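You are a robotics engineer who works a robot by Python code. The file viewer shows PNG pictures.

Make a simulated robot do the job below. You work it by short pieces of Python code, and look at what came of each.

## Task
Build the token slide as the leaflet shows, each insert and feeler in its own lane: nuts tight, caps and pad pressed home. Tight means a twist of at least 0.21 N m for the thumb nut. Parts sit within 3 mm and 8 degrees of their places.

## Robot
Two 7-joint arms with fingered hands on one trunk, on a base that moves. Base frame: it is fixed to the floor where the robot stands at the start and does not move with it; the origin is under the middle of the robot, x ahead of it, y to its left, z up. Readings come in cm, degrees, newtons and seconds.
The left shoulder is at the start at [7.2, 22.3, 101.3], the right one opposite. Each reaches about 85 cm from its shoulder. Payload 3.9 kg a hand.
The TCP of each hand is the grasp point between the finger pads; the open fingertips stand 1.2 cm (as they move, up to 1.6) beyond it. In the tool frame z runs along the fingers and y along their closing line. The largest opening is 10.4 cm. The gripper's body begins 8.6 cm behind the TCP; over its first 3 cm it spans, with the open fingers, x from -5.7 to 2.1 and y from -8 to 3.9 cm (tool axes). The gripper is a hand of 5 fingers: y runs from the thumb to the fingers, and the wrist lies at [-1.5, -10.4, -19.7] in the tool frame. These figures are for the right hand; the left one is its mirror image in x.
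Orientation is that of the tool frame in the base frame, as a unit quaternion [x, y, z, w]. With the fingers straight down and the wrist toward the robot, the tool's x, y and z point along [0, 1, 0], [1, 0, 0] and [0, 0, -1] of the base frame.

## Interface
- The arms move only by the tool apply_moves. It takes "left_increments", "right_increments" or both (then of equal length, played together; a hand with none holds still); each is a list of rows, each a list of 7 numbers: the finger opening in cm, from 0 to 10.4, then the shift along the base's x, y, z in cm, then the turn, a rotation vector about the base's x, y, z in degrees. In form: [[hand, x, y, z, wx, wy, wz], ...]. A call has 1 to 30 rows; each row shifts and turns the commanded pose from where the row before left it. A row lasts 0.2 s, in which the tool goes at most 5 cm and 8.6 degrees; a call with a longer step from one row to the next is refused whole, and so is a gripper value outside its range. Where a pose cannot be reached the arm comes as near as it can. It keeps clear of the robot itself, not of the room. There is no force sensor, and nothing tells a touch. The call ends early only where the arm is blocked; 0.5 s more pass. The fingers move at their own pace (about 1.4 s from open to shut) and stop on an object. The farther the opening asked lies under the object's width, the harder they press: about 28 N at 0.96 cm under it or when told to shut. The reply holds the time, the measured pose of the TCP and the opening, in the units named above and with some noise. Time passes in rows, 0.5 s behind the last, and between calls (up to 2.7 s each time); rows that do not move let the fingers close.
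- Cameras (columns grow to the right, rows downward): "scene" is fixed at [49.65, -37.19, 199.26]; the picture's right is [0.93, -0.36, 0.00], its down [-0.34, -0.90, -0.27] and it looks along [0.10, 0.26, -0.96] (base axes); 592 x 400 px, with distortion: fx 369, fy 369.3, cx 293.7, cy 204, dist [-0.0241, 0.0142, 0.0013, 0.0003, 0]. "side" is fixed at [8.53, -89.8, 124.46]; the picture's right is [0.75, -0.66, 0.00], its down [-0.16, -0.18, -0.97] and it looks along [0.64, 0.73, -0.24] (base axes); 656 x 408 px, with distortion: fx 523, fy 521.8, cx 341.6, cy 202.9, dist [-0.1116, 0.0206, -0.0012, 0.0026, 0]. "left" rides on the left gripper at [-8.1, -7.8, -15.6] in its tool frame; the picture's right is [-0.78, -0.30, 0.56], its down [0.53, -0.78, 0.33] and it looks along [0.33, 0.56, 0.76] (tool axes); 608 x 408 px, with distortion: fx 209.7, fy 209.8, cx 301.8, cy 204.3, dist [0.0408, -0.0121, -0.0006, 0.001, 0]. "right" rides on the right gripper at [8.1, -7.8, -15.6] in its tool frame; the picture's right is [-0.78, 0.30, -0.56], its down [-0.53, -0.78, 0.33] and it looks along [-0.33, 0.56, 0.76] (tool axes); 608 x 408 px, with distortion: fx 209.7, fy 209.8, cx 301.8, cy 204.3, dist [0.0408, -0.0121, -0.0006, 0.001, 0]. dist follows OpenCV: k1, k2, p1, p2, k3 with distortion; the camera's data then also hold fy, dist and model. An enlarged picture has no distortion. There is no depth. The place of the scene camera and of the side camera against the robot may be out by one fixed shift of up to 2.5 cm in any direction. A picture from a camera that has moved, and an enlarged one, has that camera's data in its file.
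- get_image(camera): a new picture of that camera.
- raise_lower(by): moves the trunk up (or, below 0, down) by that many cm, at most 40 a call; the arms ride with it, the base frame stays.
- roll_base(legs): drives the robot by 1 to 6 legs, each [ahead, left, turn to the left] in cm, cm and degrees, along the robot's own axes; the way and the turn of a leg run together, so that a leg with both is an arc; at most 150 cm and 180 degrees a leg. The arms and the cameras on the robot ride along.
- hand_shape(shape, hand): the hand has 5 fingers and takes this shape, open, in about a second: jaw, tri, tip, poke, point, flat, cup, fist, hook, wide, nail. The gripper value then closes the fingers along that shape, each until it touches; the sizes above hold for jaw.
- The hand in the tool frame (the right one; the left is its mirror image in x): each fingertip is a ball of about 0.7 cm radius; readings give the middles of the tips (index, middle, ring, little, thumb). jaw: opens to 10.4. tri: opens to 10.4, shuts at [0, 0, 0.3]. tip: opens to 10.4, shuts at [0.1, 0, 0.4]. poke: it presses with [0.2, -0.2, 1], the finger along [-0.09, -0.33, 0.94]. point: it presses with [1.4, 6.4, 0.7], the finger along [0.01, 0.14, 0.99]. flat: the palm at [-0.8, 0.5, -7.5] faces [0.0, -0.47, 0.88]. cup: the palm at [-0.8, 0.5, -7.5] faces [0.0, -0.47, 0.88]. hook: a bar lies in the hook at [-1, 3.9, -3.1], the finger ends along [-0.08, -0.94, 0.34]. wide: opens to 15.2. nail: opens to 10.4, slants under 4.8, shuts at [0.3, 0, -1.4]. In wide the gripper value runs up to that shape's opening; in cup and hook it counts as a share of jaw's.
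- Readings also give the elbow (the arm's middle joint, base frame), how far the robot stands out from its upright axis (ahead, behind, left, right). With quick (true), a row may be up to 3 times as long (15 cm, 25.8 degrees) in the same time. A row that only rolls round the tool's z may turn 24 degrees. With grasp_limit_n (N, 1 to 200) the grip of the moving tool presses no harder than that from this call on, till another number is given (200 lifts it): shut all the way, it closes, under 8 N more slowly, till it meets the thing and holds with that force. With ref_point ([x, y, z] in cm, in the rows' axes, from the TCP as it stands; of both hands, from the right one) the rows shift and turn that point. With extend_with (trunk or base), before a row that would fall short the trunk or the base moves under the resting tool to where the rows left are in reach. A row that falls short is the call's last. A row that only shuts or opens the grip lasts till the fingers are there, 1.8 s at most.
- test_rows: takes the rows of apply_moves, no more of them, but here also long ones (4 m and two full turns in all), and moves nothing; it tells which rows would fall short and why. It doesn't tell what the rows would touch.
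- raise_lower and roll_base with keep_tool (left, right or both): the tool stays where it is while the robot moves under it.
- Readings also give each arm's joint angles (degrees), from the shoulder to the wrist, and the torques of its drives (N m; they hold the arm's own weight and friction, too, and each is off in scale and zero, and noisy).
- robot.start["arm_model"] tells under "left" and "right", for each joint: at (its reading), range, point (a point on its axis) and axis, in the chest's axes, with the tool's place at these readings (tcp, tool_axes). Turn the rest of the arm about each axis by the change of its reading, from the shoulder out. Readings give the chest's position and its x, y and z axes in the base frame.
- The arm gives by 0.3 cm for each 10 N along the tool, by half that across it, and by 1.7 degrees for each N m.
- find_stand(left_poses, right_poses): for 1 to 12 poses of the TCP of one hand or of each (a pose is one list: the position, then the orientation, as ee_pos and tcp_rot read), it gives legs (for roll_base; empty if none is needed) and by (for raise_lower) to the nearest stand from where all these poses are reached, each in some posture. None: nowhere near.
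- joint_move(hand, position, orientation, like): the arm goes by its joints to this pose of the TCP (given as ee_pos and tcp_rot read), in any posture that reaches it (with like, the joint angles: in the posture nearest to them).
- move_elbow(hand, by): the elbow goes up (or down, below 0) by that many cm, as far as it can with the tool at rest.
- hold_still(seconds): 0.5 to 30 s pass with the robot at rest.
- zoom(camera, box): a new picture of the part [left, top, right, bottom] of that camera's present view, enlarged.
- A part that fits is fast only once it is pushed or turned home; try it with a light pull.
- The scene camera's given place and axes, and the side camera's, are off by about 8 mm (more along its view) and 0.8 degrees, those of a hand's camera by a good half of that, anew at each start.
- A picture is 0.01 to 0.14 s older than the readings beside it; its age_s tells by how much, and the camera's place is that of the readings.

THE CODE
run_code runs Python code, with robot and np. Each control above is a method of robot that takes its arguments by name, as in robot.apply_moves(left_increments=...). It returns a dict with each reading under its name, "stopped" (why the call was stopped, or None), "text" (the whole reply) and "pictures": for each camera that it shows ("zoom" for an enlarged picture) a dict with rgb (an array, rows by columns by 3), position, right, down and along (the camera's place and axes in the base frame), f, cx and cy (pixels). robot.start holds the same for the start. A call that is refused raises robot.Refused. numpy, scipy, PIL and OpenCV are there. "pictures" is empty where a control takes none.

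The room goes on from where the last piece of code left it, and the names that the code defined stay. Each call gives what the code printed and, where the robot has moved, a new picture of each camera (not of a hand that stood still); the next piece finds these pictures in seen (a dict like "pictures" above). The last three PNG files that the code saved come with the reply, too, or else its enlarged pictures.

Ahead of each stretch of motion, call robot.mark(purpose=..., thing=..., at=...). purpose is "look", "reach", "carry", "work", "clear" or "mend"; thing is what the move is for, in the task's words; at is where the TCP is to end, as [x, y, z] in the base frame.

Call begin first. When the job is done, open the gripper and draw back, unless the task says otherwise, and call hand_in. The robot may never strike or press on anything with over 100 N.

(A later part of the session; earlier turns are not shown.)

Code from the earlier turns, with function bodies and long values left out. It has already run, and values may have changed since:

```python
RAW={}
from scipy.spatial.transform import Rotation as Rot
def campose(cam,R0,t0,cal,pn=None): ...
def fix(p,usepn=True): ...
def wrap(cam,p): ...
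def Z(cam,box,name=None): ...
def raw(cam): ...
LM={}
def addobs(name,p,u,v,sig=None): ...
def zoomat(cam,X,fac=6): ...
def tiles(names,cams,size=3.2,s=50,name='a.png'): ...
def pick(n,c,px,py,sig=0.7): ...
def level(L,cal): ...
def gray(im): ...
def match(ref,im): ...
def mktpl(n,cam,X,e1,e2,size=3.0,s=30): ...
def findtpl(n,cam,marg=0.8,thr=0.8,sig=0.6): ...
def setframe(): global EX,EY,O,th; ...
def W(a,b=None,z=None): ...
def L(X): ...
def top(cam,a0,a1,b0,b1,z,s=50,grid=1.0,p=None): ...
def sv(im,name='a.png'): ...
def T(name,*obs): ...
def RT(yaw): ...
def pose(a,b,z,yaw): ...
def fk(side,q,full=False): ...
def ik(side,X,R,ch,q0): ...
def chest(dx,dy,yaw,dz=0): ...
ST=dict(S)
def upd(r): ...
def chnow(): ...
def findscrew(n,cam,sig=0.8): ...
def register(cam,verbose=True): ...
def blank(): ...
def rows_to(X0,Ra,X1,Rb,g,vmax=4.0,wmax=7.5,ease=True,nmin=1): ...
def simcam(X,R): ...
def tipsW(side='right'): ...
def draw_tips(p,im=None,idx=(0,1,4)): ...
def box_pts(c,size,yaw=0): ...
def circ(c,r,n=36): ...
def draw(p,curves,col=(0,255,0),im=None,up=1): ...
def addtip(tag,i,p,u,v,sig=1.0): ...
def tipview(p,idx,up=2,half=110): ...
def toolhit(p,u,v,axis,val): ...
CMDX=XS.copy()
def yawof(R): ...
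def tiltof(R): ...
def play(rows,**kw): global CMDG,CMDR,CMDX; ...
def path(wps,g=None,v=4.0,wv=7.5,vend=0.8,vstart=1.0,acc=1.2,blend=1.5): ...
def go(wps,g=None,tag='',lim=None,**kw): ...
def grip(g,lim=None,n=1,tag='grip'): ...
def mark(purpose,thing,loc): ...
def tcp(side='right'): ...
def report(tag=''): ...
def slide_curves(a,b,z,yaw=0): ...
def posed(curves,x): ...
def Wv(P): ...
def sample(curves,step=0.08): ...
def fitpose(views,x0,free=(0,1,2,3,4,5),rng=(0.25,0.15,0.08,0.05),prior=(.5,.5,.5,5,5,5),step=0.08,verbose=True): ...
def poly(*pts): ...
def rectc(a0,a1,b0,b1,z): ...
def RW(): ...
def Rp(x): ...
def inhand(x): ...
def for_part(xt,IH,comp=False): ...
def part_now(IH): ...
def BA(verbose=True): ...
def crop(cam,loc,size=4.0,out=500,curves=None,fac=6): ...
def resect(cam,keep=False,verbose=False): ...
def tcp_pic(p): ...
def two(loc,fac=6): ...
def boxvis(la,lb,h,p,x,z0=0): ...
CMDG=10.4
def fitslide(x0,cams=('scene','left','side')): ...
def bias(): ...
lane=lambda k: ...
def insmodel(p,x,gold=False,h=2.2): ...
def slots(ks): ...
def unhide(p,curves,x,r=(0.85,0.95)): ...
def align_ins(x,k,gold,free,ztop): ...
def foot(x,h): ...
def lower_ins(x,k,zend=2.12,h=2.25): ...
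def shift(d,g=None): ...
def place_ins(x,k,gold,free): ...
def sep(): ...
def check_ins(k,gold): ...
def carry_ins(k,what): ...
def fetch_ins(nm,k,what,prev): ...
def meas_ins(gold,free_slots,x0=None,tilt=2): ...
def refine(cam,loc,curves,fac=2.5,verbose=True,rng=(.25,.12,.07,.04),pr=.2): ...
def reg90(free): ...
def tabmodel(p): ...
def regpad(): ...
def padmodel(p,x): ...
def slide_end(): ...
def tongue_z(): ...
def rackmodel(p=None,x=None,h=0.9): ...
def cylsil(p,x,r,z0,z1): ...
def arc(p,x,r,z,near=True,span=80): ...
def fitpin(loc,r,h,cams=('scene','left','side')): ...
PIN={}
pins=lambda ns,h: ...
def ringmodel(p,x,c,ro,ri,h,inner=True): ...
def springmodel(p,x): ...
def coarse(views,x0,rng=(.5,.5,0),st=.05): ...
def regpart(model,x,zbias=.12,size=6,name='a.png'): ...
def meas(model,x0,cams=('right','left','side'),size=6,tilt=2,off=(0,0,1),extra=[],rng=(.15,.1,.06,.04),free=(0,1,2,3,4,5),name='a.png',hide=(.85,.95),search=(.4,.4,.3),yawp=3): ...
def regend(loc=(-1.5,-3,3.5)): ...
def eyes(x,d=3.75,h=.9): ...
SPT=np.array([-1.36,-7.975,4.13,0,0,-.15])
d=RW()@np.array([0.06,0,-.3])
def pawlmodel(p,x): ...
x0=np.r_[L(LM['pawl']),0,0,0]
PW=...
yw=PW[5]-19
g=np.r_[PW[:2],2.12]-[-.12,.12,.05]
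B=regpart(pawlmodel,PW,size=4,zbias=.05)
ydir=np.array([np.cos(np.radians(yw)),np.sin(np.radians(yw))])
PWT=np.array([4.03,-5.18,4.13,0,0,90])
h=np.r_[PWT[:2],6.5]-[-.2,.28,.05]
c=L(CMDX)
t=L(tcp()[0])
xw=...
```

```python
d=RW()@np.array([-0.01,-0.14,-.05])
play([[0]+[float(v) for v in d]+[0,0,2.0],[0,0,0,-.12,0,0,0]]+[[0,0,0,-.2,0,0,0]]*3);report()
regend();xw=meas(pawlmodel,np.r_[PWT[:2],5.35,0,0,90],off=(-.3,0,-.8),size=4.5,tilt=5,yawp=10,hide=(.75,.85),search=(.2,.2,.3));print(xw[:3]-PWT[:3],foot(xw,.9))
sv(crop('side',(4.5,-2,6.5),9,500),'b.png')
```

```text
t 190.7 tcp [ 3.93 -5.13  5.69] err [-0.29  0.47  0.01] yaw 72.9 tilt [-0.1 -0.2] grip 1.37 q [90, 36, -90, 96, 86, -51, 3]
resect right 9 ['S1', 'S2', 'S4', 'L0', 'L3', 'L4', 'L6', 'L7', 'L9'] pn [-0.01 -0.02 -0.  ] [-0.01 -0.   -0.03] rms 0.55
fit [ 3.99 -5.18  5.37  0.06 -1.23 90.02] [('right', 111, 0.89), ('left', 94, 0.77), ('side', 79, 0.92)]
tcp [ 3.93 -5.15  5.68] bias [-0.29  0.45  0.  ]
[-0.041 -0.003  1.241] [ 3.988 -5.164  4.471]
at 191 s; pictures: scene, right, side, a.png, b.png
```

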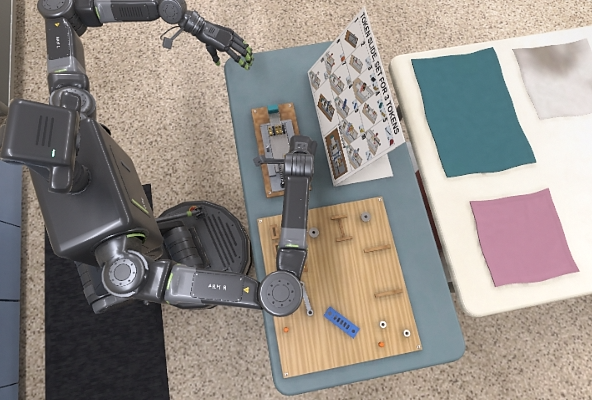

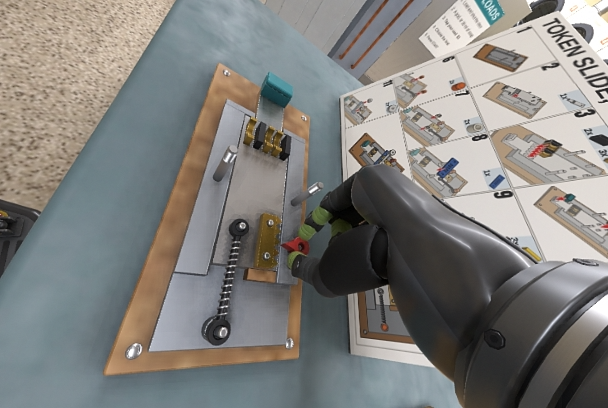

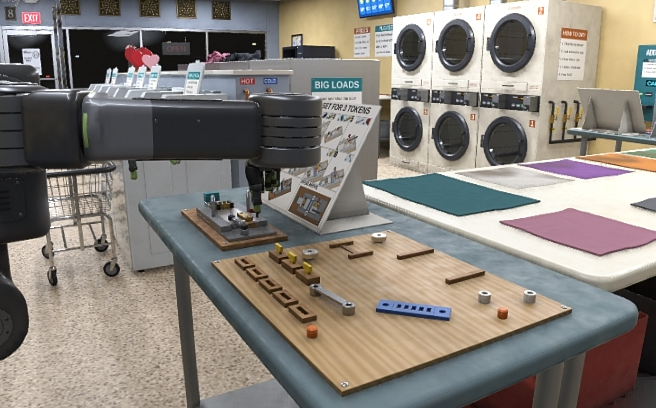

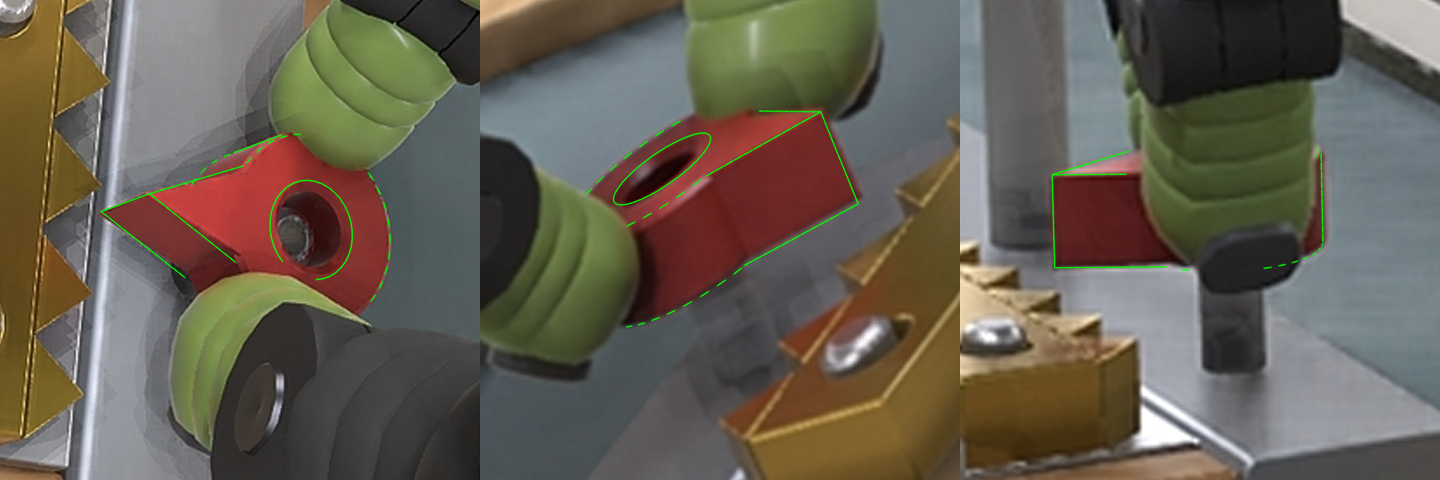

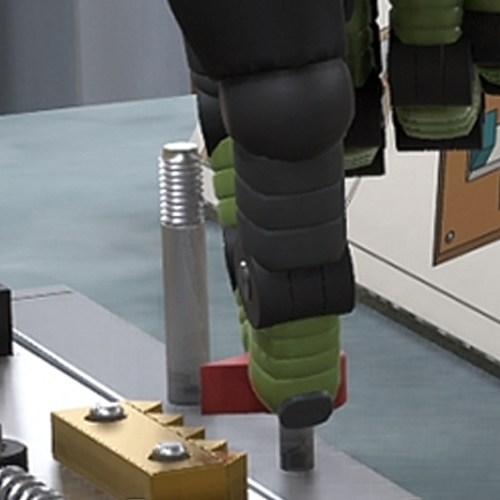

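```python
d=RW()@np.array([0.05,0,-.3])
play([[0]+[float(v) for v in d]+[0,0,0]]+[[0,0,0,-.29,0,0,0]]*3);report('seated')
def capmodel(p,x):
    """origin at the cap's foot"""
    R=Rot.from_euler('xyz',x[3:],degrees=True).as_matrix();v=R.T@(L(p['position'])-np.array(x[:3]));a0=np.arctan2(v[1],v[0]);n=np.array([-np.sin(a0),np.cos(a0)])
    t=a0+np.radians(np.linspace(-90,90,19));r=.7
    cs=[np.c_[r*np.cos(t),r*np.sin(t),np.zeros(19)]]+circ((0,0,1.3),.45)
    for s_ in(-1,1): cs+=poly((*(s_*n*r),0),(*(s_*n*r),1.05))
    return cs
raw('scene');raw('side');CP={}
ims=[]
for n in('cap1','cap2'):
    x0=np.r_[L(LM[n])[:2],.86,0,0,0];ps_=two(x0[:3])
    CP[n]=fitpose([(p,capmodel(p,x0)) for p in ps_],x0,free=(0,1,2),rng=(.1,.06,.04),step=.03)
    ims+=[crop(p['cam'],x0[:3]+[0,0,.6],2.6,300,posed(capmodel(p,x0),CP[n])) for p in ps_]
sv(np.hstack(ims),'c.png')
c=L(CMDX);mark('clear','pawl',c+[0,0,3])
play([[2.5,0,0,0.05,0,0,0],[2.5,0,0,0,0,0,0],[2.5,0,0,0,0,0,0]])
yw=45;g=np.r_[CP['cap2'][:2],2.2]-[-.25,.12,.08]
mark('reach','cap',g)
rows=path([(np.r_[c[:2],7.5],73,2.5),((5.5,-12,8.2),70,2.4),(np.r_[g[:2],7.0],yw,2.4),(g+[0,0,1.8],yw,2.4)],blend=2.2,vend=.8)
print(robot.test_rows(right_increments=rows)['text']);play(rows);report('over cap')
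B=regpart(capmodel,CP['cap2'],size=4,zbias=.08)
raw('scene');resect('left')
xw=fitpose([(p,pawlmodel(p,PWT)) for p in [zoomat(c,W(PWT[:3])) for c in ('scene','left')]],PWT,free=(0,1,2,5),rng=(.1,.06,.04),step=.03,prior=(.3,.3,.3,3,3,8))
sv(np.hstack([crop(c,PWT[:3],6,450,posed(pawlmodel(RAW[c],xw),xw)) for c in ('scene','left')]),'b.png')
```

```text
seated t 191.8 tcp [ 4.15 -5.18  4.48] err [-0.12  0.42 -0.03] yaw 72.9 tilt [-0.1 -0.3] grip 1.37 q [89, 36, -91, 96, 85, -50, 2]
fit [ -8.09 -53.09   0.92   0.     0.     0.  ] [('scene', 140, 0.85), ('side', 141, 0.96)]
fit [ 17.02 -61.75   0.89   0.     0.     0.  ] [('scene', 134, 0.81), ('side', 139, 0.73)]
every row is in reach
right fingertips at the last pose, as now bent (base frame): [[71.0, -54.5, 93.5], [69.6, -56.6, 98.6], [70.3, -58.1, 99.5], [70.8, -59.0, 100.1], [67.8, -56.8, 93.6]]
over cap t 199.3 tcp [ 17.1  -61.4    4.04] err [-0.17  0.47  0.12] yaw 44.8 tilt [-0.1 -0.1] grip 2.31 q [82, 69, -81, 39, 122, -70, -67]
fit [ 17.11 -61.47   0.89   0.     0.     0.  ] [('right', 36, 0.89)]
tcp [ 17.01 -61.67   4.01] bias [-0.26  0.19  0.09] [0.0, 1.84, 0.37] [0.13, -1.95, 0.27]
fit [ 4.04 -5.16  4.17  0.    0.   91.3 ] [('scene', 302, 0.61), ('left', 175, 0.75)]
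at 199 s; pictures: scene, right, side, c.png, a.png, b.png
```

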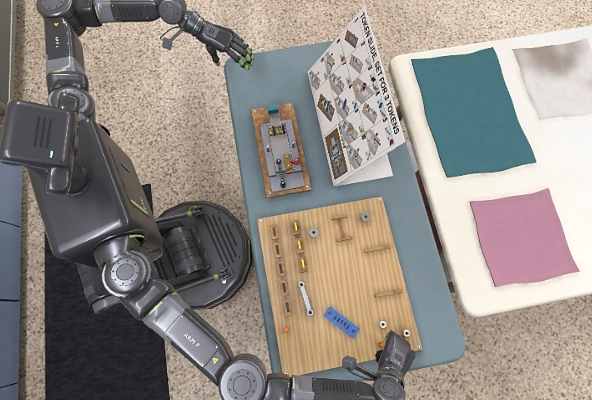

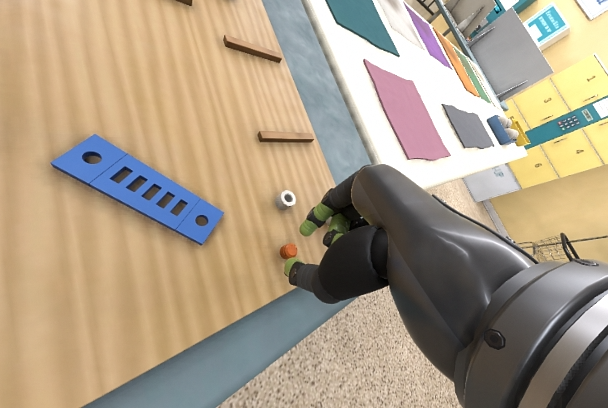

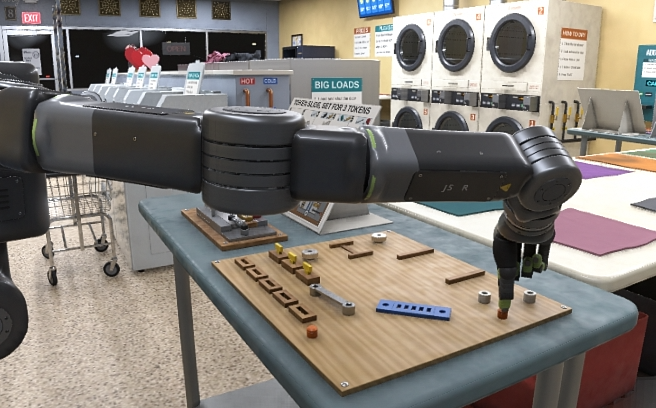

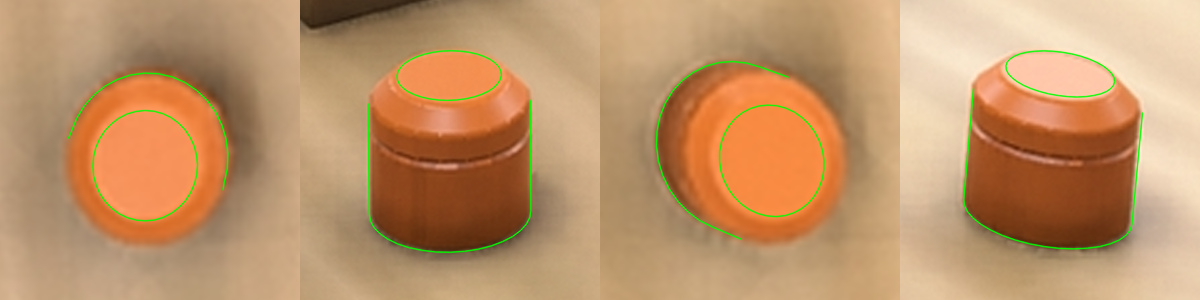

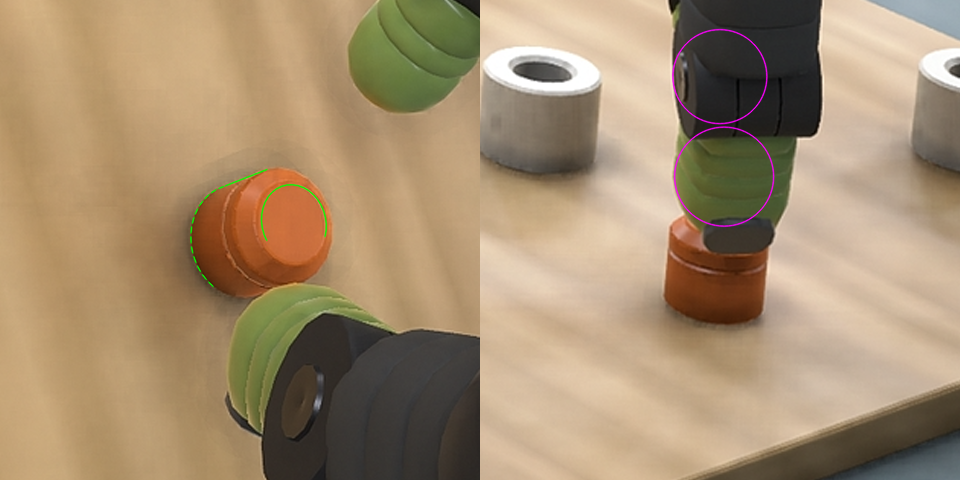

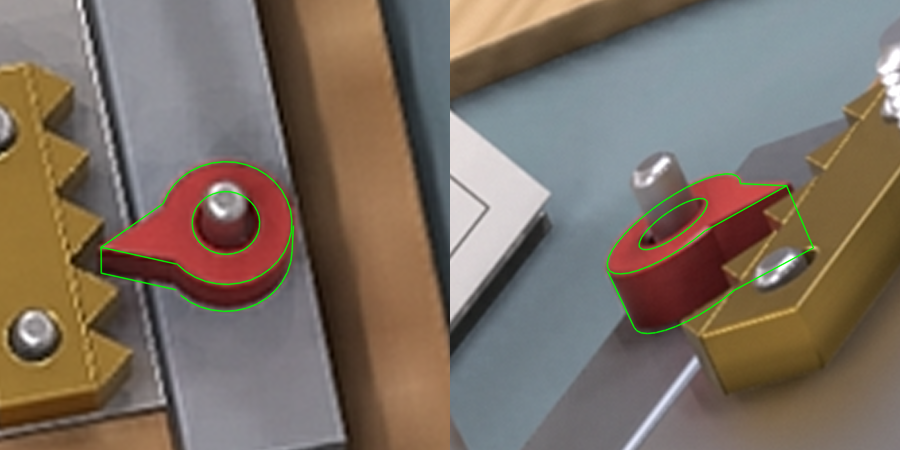

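```python
import inspect
report()
print(CP,B,yw)
```

```text
 t 199.3 tcp [ 17.01 -61.67   4.01] err [-0.26  0.19  0.09] yaw 44.8 tilt [-0.1 -0.1] grip 2.31 q [82, 69, -81, 39, 122, -70, -67]
{'cap1': array([ -8.09 , -53.089,   0.922,   0.   ,   0.   ,   0.   ]), 'cap2': array([ 17.022, -61.747,   0.89 ,   0.   ,   0.   ,   0.   ])} [-0.259  0.195  0.093] 45
at 199 s; pictures: none, as the robot has not moved
```

```python
B=regpart(capmodel,CP['cap2'],size=5)
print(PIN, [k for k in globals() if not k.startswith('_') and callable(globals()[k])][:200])
```

```text
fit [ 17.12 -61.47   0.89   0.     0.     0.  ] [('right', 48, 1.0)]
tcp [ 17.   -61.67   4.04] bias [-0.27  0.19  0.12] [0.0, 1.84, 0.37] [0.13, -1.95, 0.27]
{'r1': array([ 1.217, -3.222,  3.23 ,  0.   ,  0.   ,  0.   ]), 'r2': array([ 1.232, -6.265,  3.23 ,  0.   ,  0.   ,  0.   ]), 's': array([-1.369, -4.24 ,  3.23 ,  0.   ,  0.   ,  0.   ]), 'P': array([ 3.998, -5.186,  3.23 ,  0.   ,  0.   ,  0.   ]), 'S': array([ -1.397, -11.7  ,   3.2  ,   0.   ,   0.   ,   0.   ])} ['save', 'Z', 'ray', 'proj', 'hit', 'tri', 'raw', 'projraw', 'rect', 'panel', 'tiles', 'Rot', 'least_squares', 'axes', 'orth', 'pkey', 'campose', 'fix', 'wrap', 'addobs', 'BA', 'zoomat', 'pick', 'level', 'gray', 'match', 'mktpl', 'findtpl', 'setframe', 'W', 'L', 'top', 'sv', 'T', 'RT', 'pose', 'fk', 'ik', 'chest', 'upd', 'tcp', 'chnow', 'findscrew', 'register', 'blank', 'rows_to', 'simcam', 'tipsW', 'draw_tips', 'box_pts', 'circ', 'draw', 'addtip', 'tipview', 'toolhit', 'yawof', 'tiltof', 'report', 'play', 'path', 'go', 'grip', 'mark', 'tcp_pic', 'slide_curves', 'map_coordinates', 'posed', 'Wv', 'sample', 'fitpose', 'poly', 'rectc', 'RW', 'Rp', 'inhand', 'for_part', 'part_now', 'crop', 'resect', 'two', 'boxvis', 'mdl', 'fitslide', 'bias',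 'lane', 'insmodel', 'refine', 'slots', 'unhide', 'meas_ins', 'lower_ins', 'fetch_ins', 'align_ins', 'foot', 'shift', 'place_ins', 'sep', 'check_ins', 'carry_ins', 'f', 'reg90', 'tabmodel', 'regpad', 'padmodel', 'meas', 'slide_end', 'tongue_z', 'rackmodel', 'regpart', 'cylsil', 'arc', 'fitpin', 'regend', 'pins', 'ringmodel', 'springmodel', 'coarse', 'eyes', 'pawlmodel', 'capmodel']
at 199 s; pictures: a.png
```

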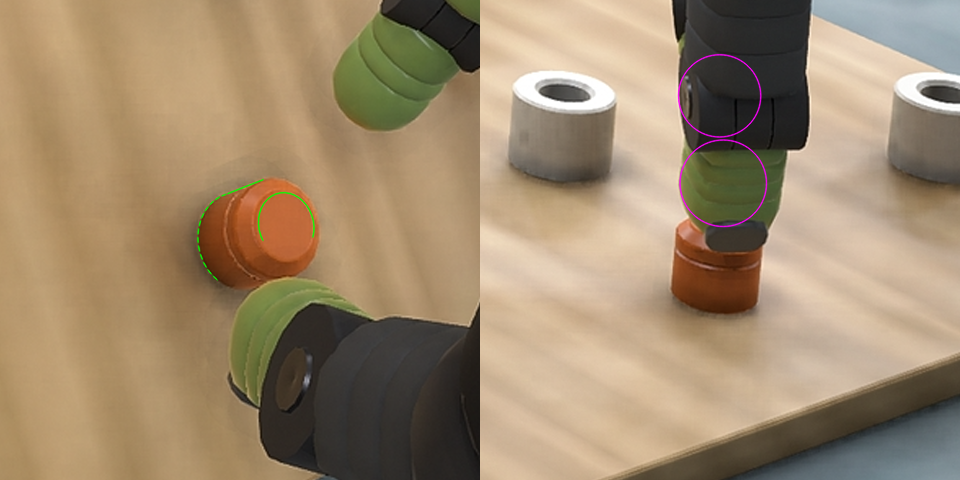

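```python
go([(np.r_[CP['cap2'][:2],2.17]-B,yw,2.2)],v=.7,vend=.3,vstart=.5)
grip(0,lim=12);print('sep',sep())
B=regpart(capmodel,CP['cap2'],size=5)
```

```text
t 200.4 tcp [ 17.31 -61.6    2.03] err [ 0.01  0.34 -0.02] yaw 45.0 tilt [-0.1 -0.1] grip 2.26 q [79, 69, -80, 38, 124, -68, -69]
grip t 202.0 tcp [ 17.13 -61.65   2.06] err [-0.16  0.29  0.01] yaw 44.8 tilt [-0.1 -0.1] grip 0.89 q [79, 68, -80, 37, 124, -68, -69]
  tips [[0.13, 0.98, 0.43], [-0.88, -0.47, -5.37], [-2.49, -0.67, -6.04], [-3.59, -0.71, -6.7], [0.0, -1.28, 0.28]]
sep 0.8599999999999999
fit [ 17.16 -61.67   0.89   0.     0.     0.  ] [('right', 34, 0.74)]
tcp [ 16.99 -61.73   2.14] bias [-0.3   0.21  0.09] [0.13, 0.98, 0.43] [0.0, -1.28, 0.28]
at 202 s; pictures: scene, right, side, a.png
```

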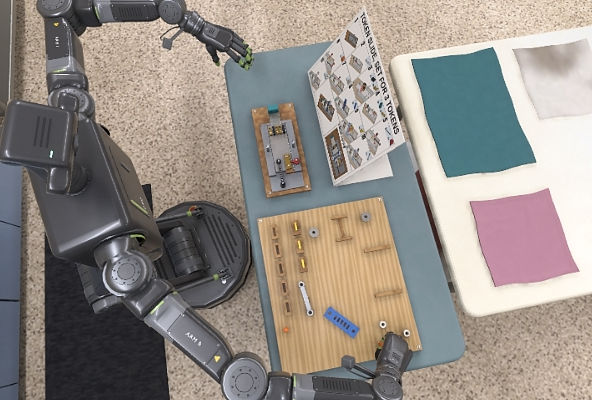

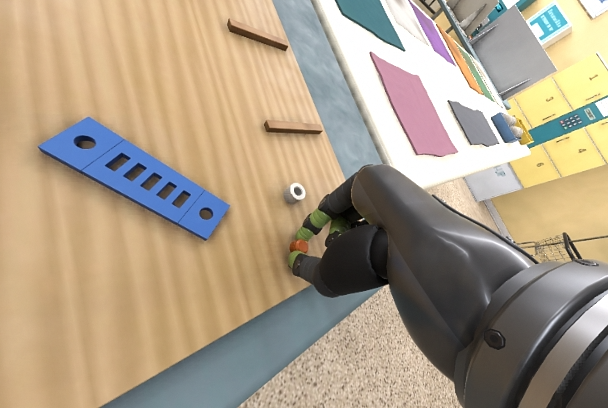

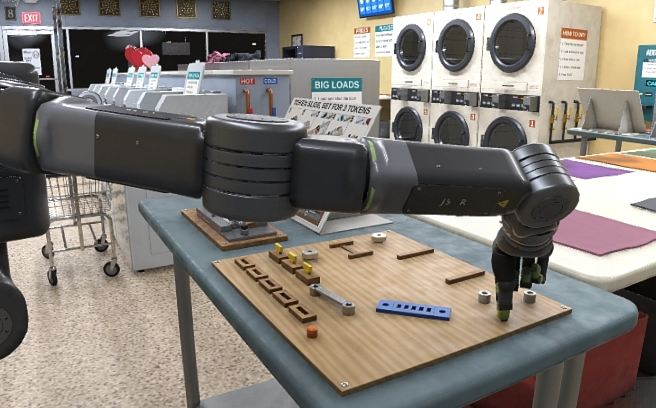

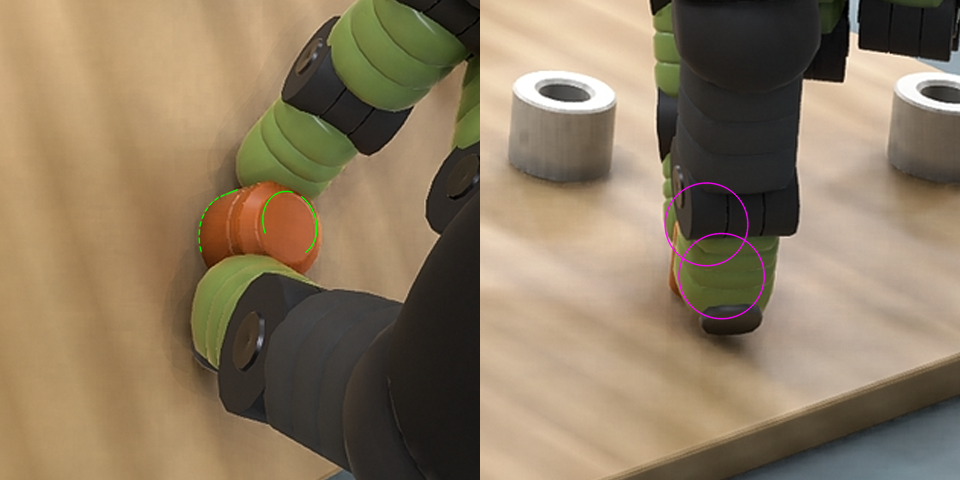

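```python
Pp=PIN['P'][:2];yw=60;B=np.array([-.22,.32,.07])
tg=np.r_[Pp,6.75]
mark('carry','cap',np.r_[Pp,5.4])
go([((17.2,-61.8,6.5),45),((5.5,-14,8.2),yw),(tg-B+[0,0,.8],yw),(tg-B,yw)],vend=.4,blend=3)
regend()
x=meas(capmodel,np.r_[L(tcp()[0])+[0,0,-1.27],0,0,0],size=5,off=(0,0,0),free=(0,1,2,3,4),extra=circ((*Pp,4.97),.3))
```

```text
t 207.0 tcp [ 4.27 -5.22  6.84] err [0.05 0.29 0.16] yaw 59.7 tilt [-0.1  0. ] grip 0.81 q [91, 36, -89, 101, 74, -55, 24]
resect right 10 ['S1', 'S2', 'S4', 'L1', 'L3', 'L4', 'L6', 'L7', 'L9', 'L10'] pn [-0.2   0.06  0.01] [0.07 0.1  0.  ] rms 0.55
fit [ 4.03 -5.25  5.67  1.3  -0.79  0.  ] [('right', 42, 0.98), ('left', 47, 0.87), ('side', 26, 0.88)]
tcp [ 4.06 -5.2   6.85] bias [-0.16  0.31  0.17]
at 207 s; pictures: scene, right, side, a.png
```

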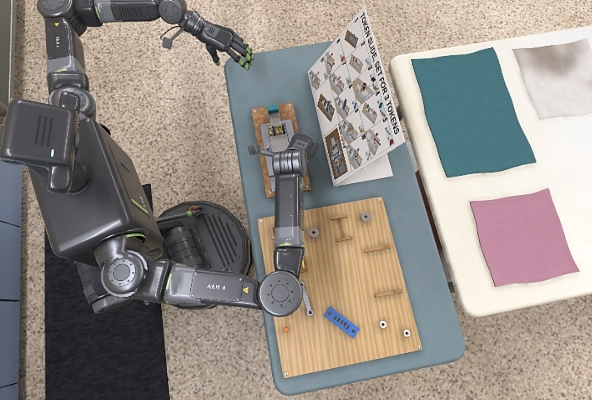

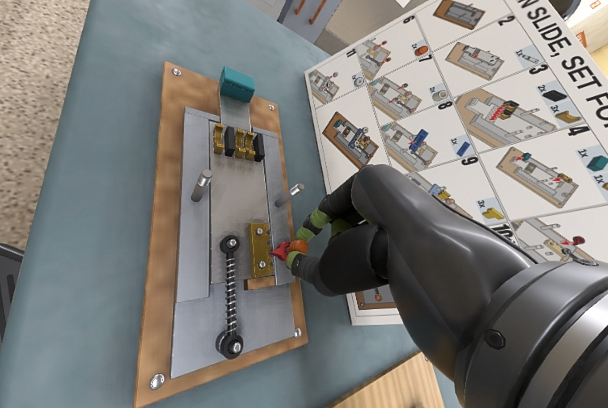

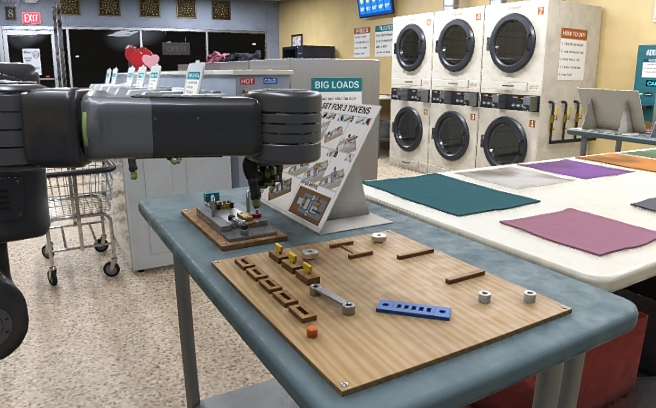

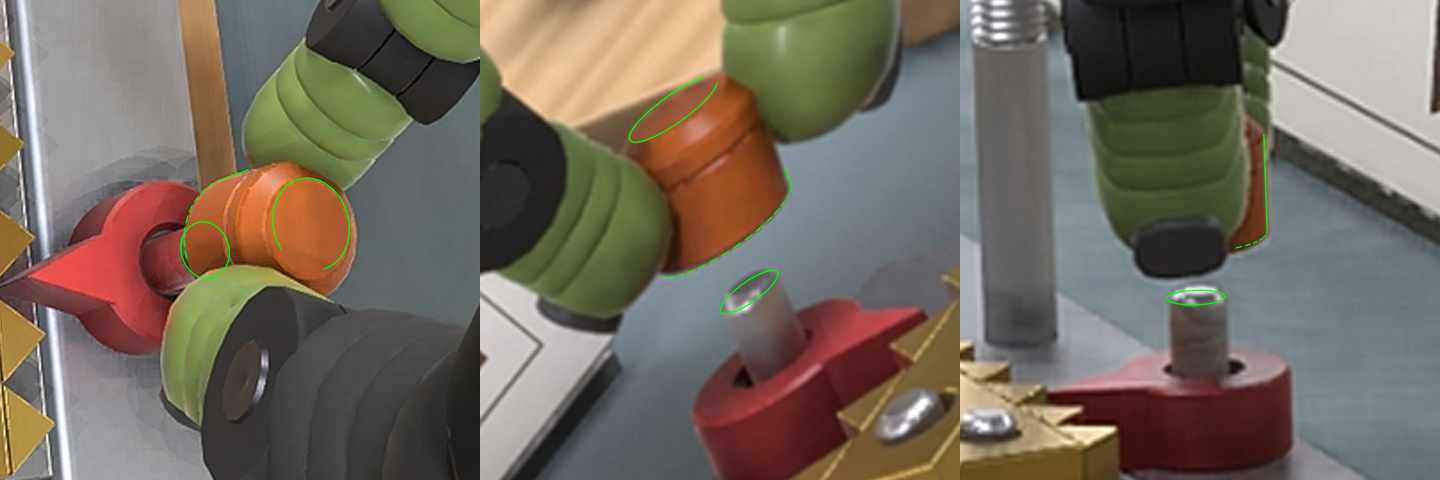

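```python
d=np.r_[Pp-x[:2],0]
def rel(steps,g=None,**kw):
    rows=[[CMDG if g is None else g]+[float(v) for v in RW()@np.array(s,float)]+[0,0,0] for s in steps]
    return play(rows,**kw)
rel([d+[0,0,-.3],(0,0,-.3),(0,0,-.2),(0,0,-.2),(0,0,-.15)])
report();regend()
x=meas(capmodel,np.r_[Pp,x[2]-1.15,0,0,0],size=5,off=(0,0,0),free=(0,1,2,3,4));print(sep(),ST['right_joint torques'] if 'right_joint torques' in ST else [k for k in ST])
```

```text
t 208.2 tcp [ 4.13 -5.11  5.6 ] err [-0.06  0.34  0.07] yaw 60.2 tilt [0.1 0.1] grip 0.8 q [89, 36, -90, 100, 73, -54, 24]
resect right 9 ['S1', 'S2', 'S4', 'L3', 'L4', 'L6', 'L7', 'L9', 'L10'] pn [-0.08  0.05  0.09] [ 0.08 -0.01 -0.03] rms 0.68
fit [ 4.02 -5.16  4.5   0.91  0.58  0.  ] [('right', 27, 1.0), ('left', 40, 0.8), ('side', 20, 0.9)]
tcp [ 4.03 -5.08  5.69] bias [-0.15  0.37  0.16]
0.8800000000000003 [15.62, -0.05, 7.94, 0.28, -0.4, 0.91, 0.12]
at 208 s; pictures: scene, right, side, a.png
```

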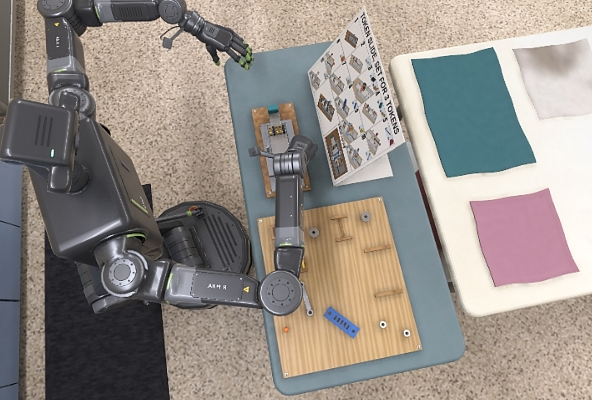

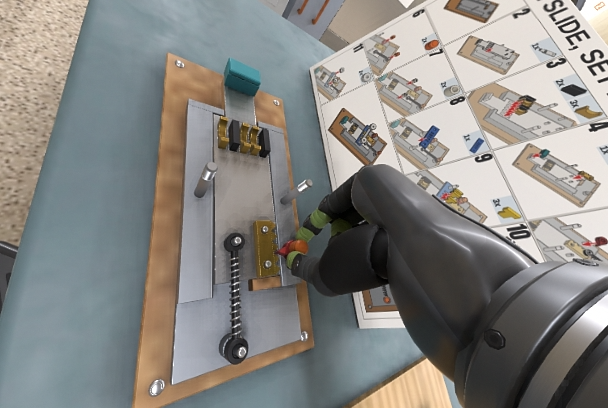

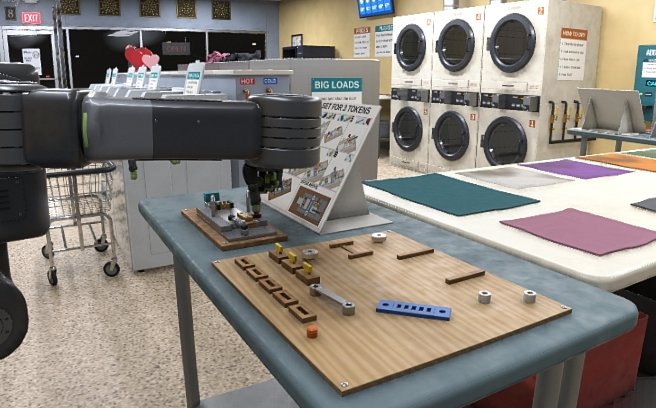

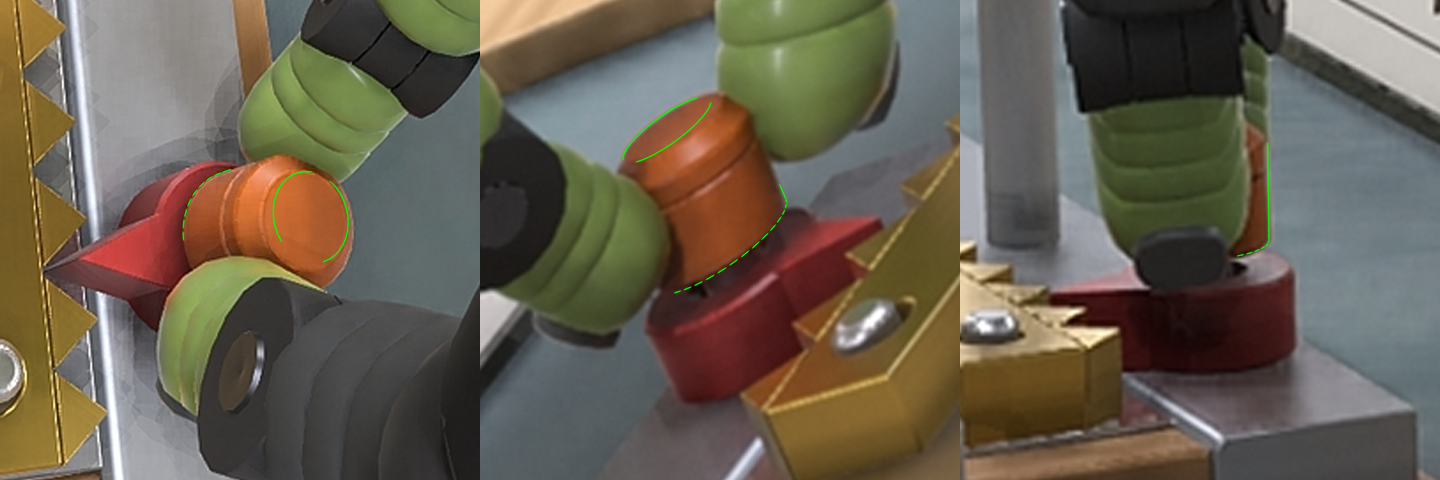

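```python
def tq(n=1):
    return np.array(ST['right_joint torques'])
t0=tq()
mark('work','cap',np.r_[Pp,5.3])
rel([(0,-.02,-.2),(0,0,-.15),(0,0,-.15),(0,0,-.15),(0,0,-.1)])
report();regend()
x=meas(capmodel,np.r_[Pp,4.2,0,0,0],size=5,off=(0,0,0),free=(0,1,2,3,4));print(sep(),tq()-t0,ST['right_fingertips'])
```

```text
 t 209.7 tcp [ 4.08 -5.13  5.13] err [-0.1   0.34  0.35] yaw 60.1 tilt [-0.1 -0.1] grip 0.97 q [89, 36, -90, 100, 72, -54, 24]
resect right 8 ['S1', 'S2', 'S4', 'L4', 'L6', 'L7', 'L9', 'L10'] pn [-0.07  0.07  0.01] [ 0.03 -0.05  0.01] rms 0.33
fit [ 4.04 -5.17  4.22 -0.8  -0.86  0.  ] [('right', 36, 0.78), ('left', 42, 0.76), ('side', 25, 1.0)]
tcp [ 4.   -5.07  5.14] bias [-0.19  0.39  0.36]
0.79 [-1.98 -0.07 -2.1   0.34  0.33 -0.6  -0.03] [[0.17, 1.0, 0.47], [-0.89, -0.17, -5.9], [-2.6, -0.44, -6.47], [-3.73, -0.52, -7.01], [-0.01, -1.19, 0.28]]
at 210 s; pictures: scene, right, side, a.png
```

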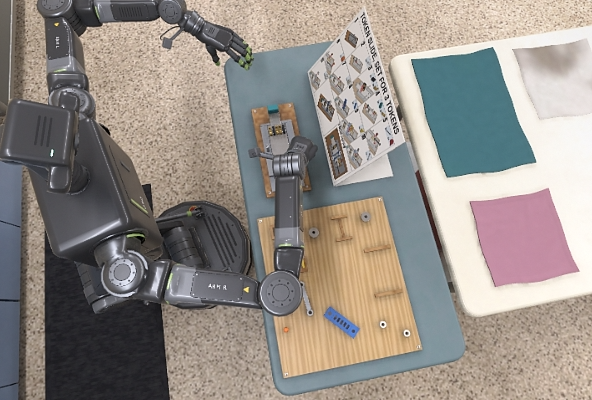

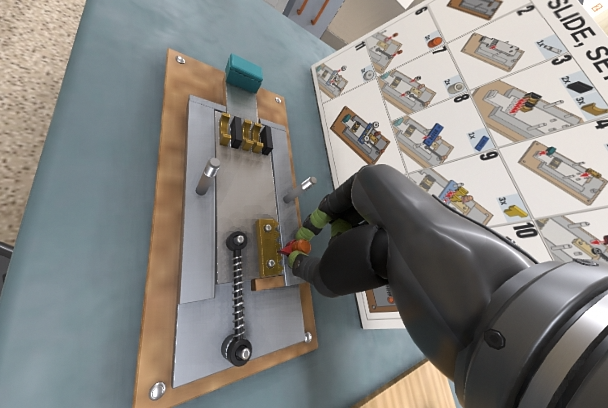

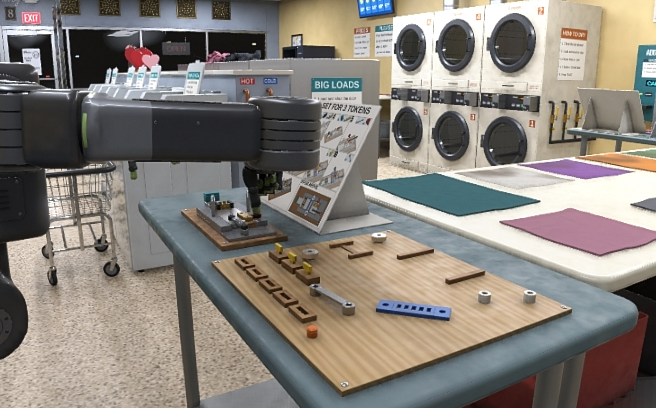

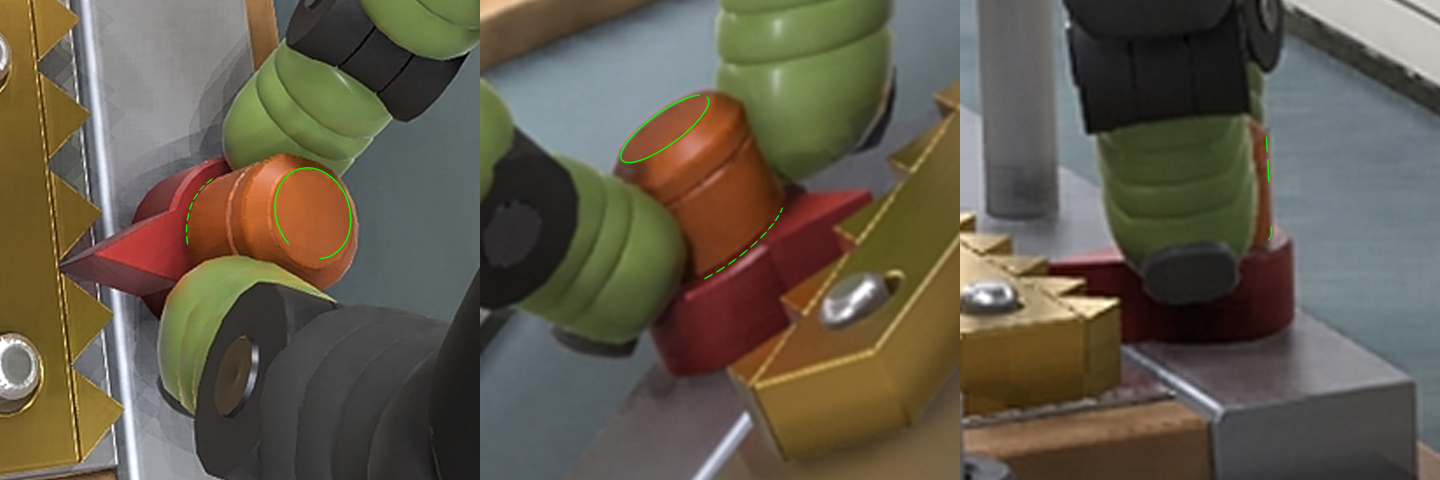

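```python
rel([(0,0,.25),(0,0,.25),(0,0,.2),(0,0,.2)],grasp_limit_n=7)
report();regend()
x=meas(capmodel,np.r_[Pp,4.35,0,0,0],size=5,off=(0,0,0),free=(0,1,2,3,4));print(sep(),tq()-t0,ST['right_fingertips'])
```

```text
t 210.9 tcp [ 4.08 -5.01  5.87] err [-0.11  0.45  0.19] yaw 60.2 tilt [0.  0.1] grip 0.86 q [90, 36, -91, 100, 74, -54, 24]
resect right 9 ['S1', 'S2', 'S4', 'L3', 'L4', 'L6', 'L7', 'L9', 'L10'] pn [-0.02 -0.07 -0.14] [ 0.05 -0.03 -0.05] rms 0.74
fit [ 4.06 -5.17  4.68  0.53 -0.22  0.  ] [('right', 30, 0.93), ('left', 33, 0.91), ('side', 25, 0.96)]
tcp [ 4.07 -5.09  5.73] bias [-0.12  0.38  0.05]
0.8800000000000003 [ 0.63  0.97  0.33 -0.24  0.11 -0.05 -0.1 ] [[0.14, 0.98, 0.39], [-0.86, -0.28, -5.91], [-2.6, -0.44, -6.47], [-3.73, -0.52, -7.01], [0.12, -1.3, 0.36]]
at 211 s; pictures: scene, right, side, a.png
```

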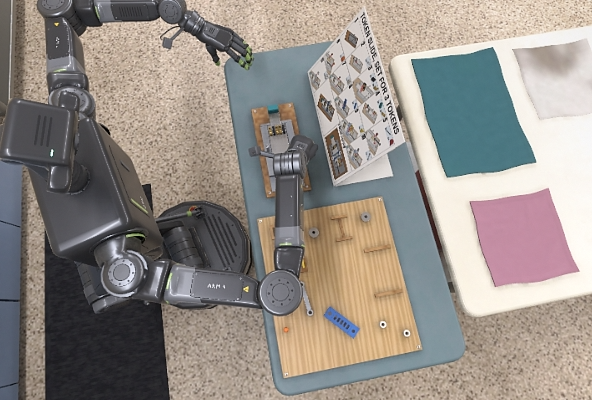

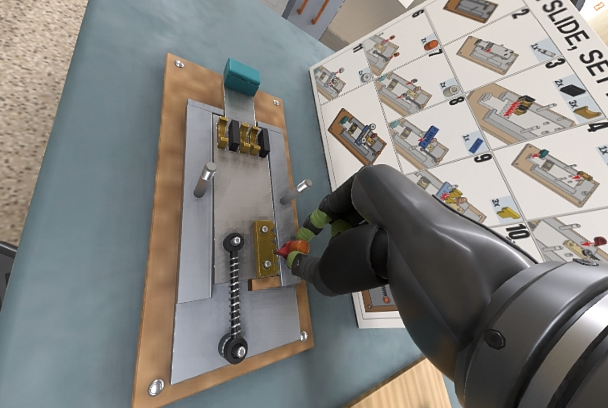

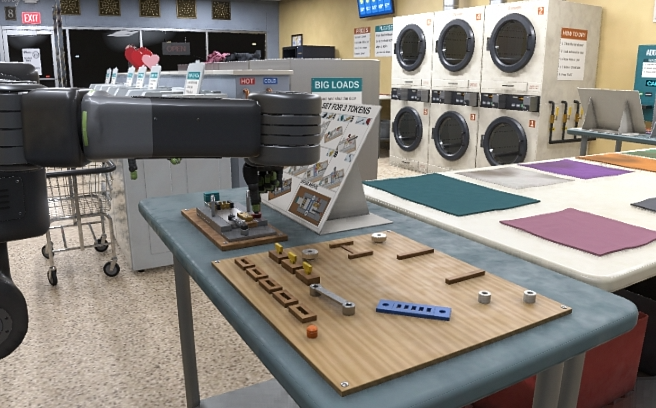

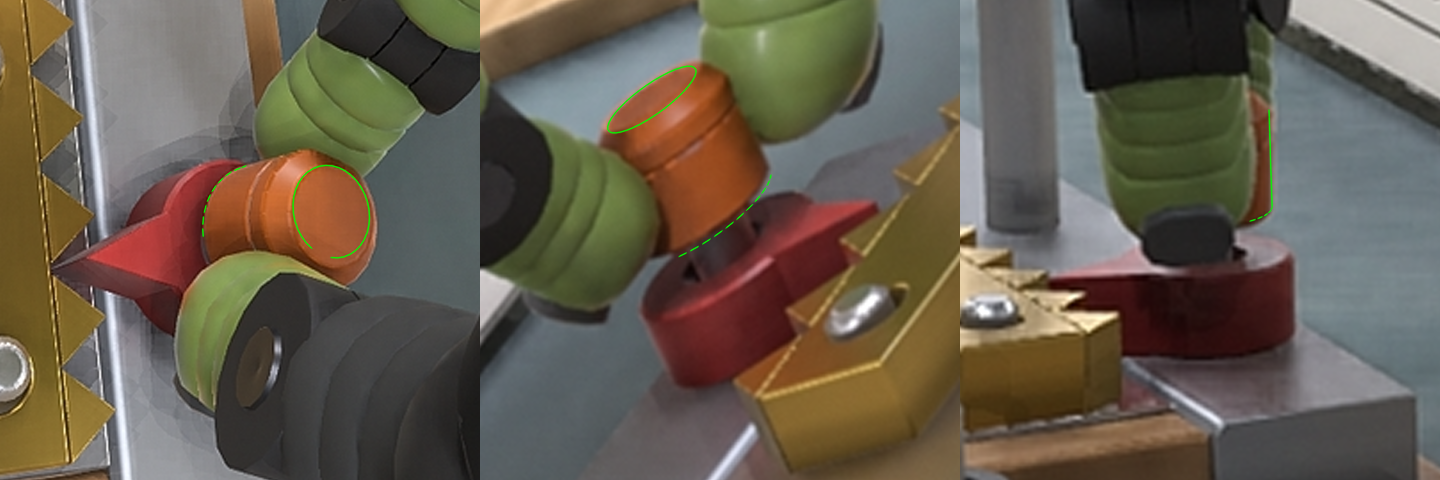

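```python
def force(t0):
    q=np.array(ST['right_joint angles']);X,Rt,pts,axs=fk('right',q,True)
    c=chnow();Rc=c[1] if c[1].shape==(3,3) else c[0]
    J=np.cross(axs,(X-pts)/100)
    F=np.linalg.lstsq(J,-(tq()-t0),rcond=None)[0]
    return (RW().T@Rc@F).round(1)
rel([(-.03,0,-.25),(0,0,-.25)])
play([[2.0,0,0,0,0,0,0]]*2)
rel([(0,0,.5),(0,0,.7),(0,0,.45)],g=2.0)
grip(0,lim=200);regend();t0=tq()
x=meas(capmodel,np.r_[Pp,4.2,0,0,0],size=5,off=(0,0,1),free=(0,1,2,3,4));print(sep(),ST['right_fingertips'])
```

```text
grip t 215.9 tcp [ 4.22 -4.92  6.76] err [ 0.07  0.54 -0.07] yaw 60.2 tilt [ 0.1 -0. ] grip 0.0 q [91, 36, -90, 100, 75, -55, 24]
  tips [[0.22, 0.28, 0.48], [-0.8, -0.39, -5.08], [-2.51, -0.68, -5.92], [-3.61, -0.85, -6.42], [-0.32, -0.4, 0.22]]
resect right 10 ['S1', 'S2', 'S4', 'L1', 'L3', 'L4', 'L6', 'L7', 'L9', 'L10'] pn [-0.26 -0.09  0.09] [-0.03 -0.01 -0.01] rms 0.47
fit [ 4.   -5.15  4.19  0.63 -0.26  0.  ] [('right', 48, 0.9), ('left', 48, 0.9), ('side', 80, 0.8)]
tcp [ 3.98 -5.05  6.84] bias [-0.18  0.41  0.01]
-0.7199999999999999 [[0.22, 0.28, 0.48], [-0.8, -0.39, -5.08], [-2.51, -0.68, -5.92], [-3.61, -0.85, -6.42], [-0.32, -0.4, 0.22]]
at 216 s; pictures: scene, right, side, a.png
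```

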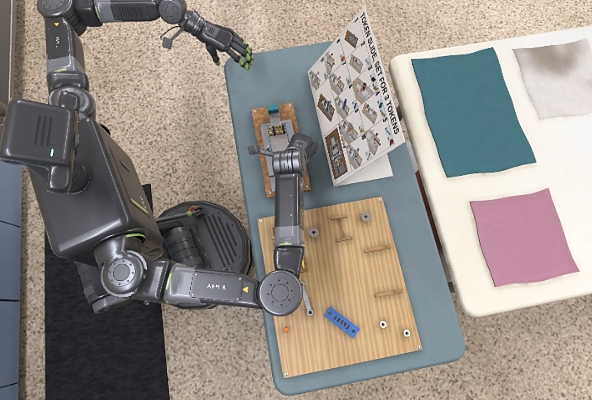

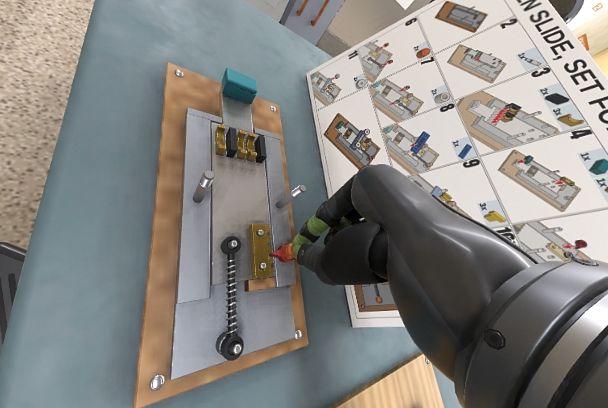

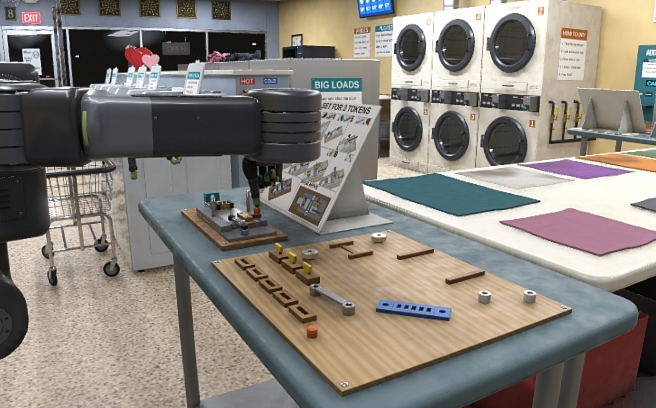

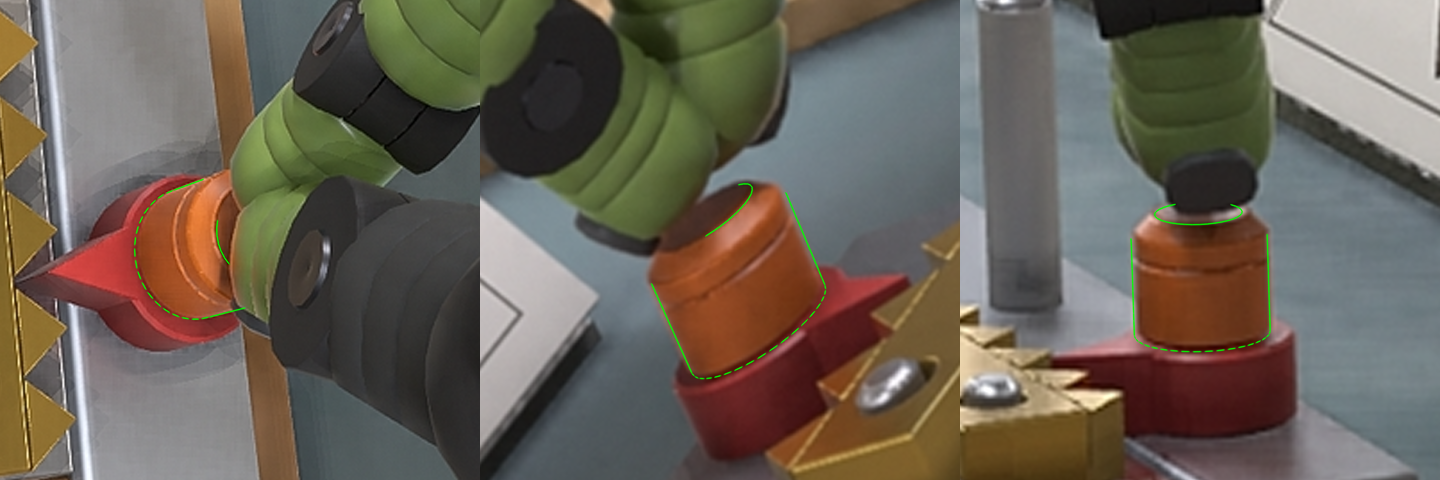

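```python
rel([(0.02,-.08,-.25),(0,0,-.25),(0,0,-.2),(0,0,-.2),(0,0,-.15)])
report();regend();print('F',force(t0))
x=meas(capmodel,np.r_[Pp,4.2,0,0,0],size=5,off=(0,0,1),free=(0,1,2,3,4));print(sep(),ST['right_fingertips'],tq()-t0)
```

```text
t 217.2 tcp [ 4.03 -5.22  5.81] err [-0.15  0.33  0.03] yaw 60.2 tilt [0.1 0.1] grip 0.0 q [90, 36, -90, 101, 74, -54, 24]
resect right 9 ['S1', 'S2', 'S4', 'L3', 'L4', 'L6', 'L7', 'L9', 'L10'] pn [-0.03 -0.09  0.13] [ 0.04 -0.04 -0.04] rms 0.43
F [-0.1 -0.9  0.3]
fit [ 4.03 -5.14  4.19  0.08 -0.19  0.  ] [('right', 37, 1.0), ('left', 68, 0.9), ('side', 45, 0.58)]
tcp [ 4.02 -5.31  5.95] bias [-0.16  0.24  0.17]
-3.7199999999999998 [[0.51, -1.44, -0.37], [-0.94, -0.13, -5.82], [-2.49, -0.36, -6.62], [-3.74, -0.54, -7.05], [-0.61, 0.88, -0.41]] [-0.01 -0.46  0.03  0.06 -0.05  0.01  0.03]
at 217 s; pictures: scene, right, side, a.png
```

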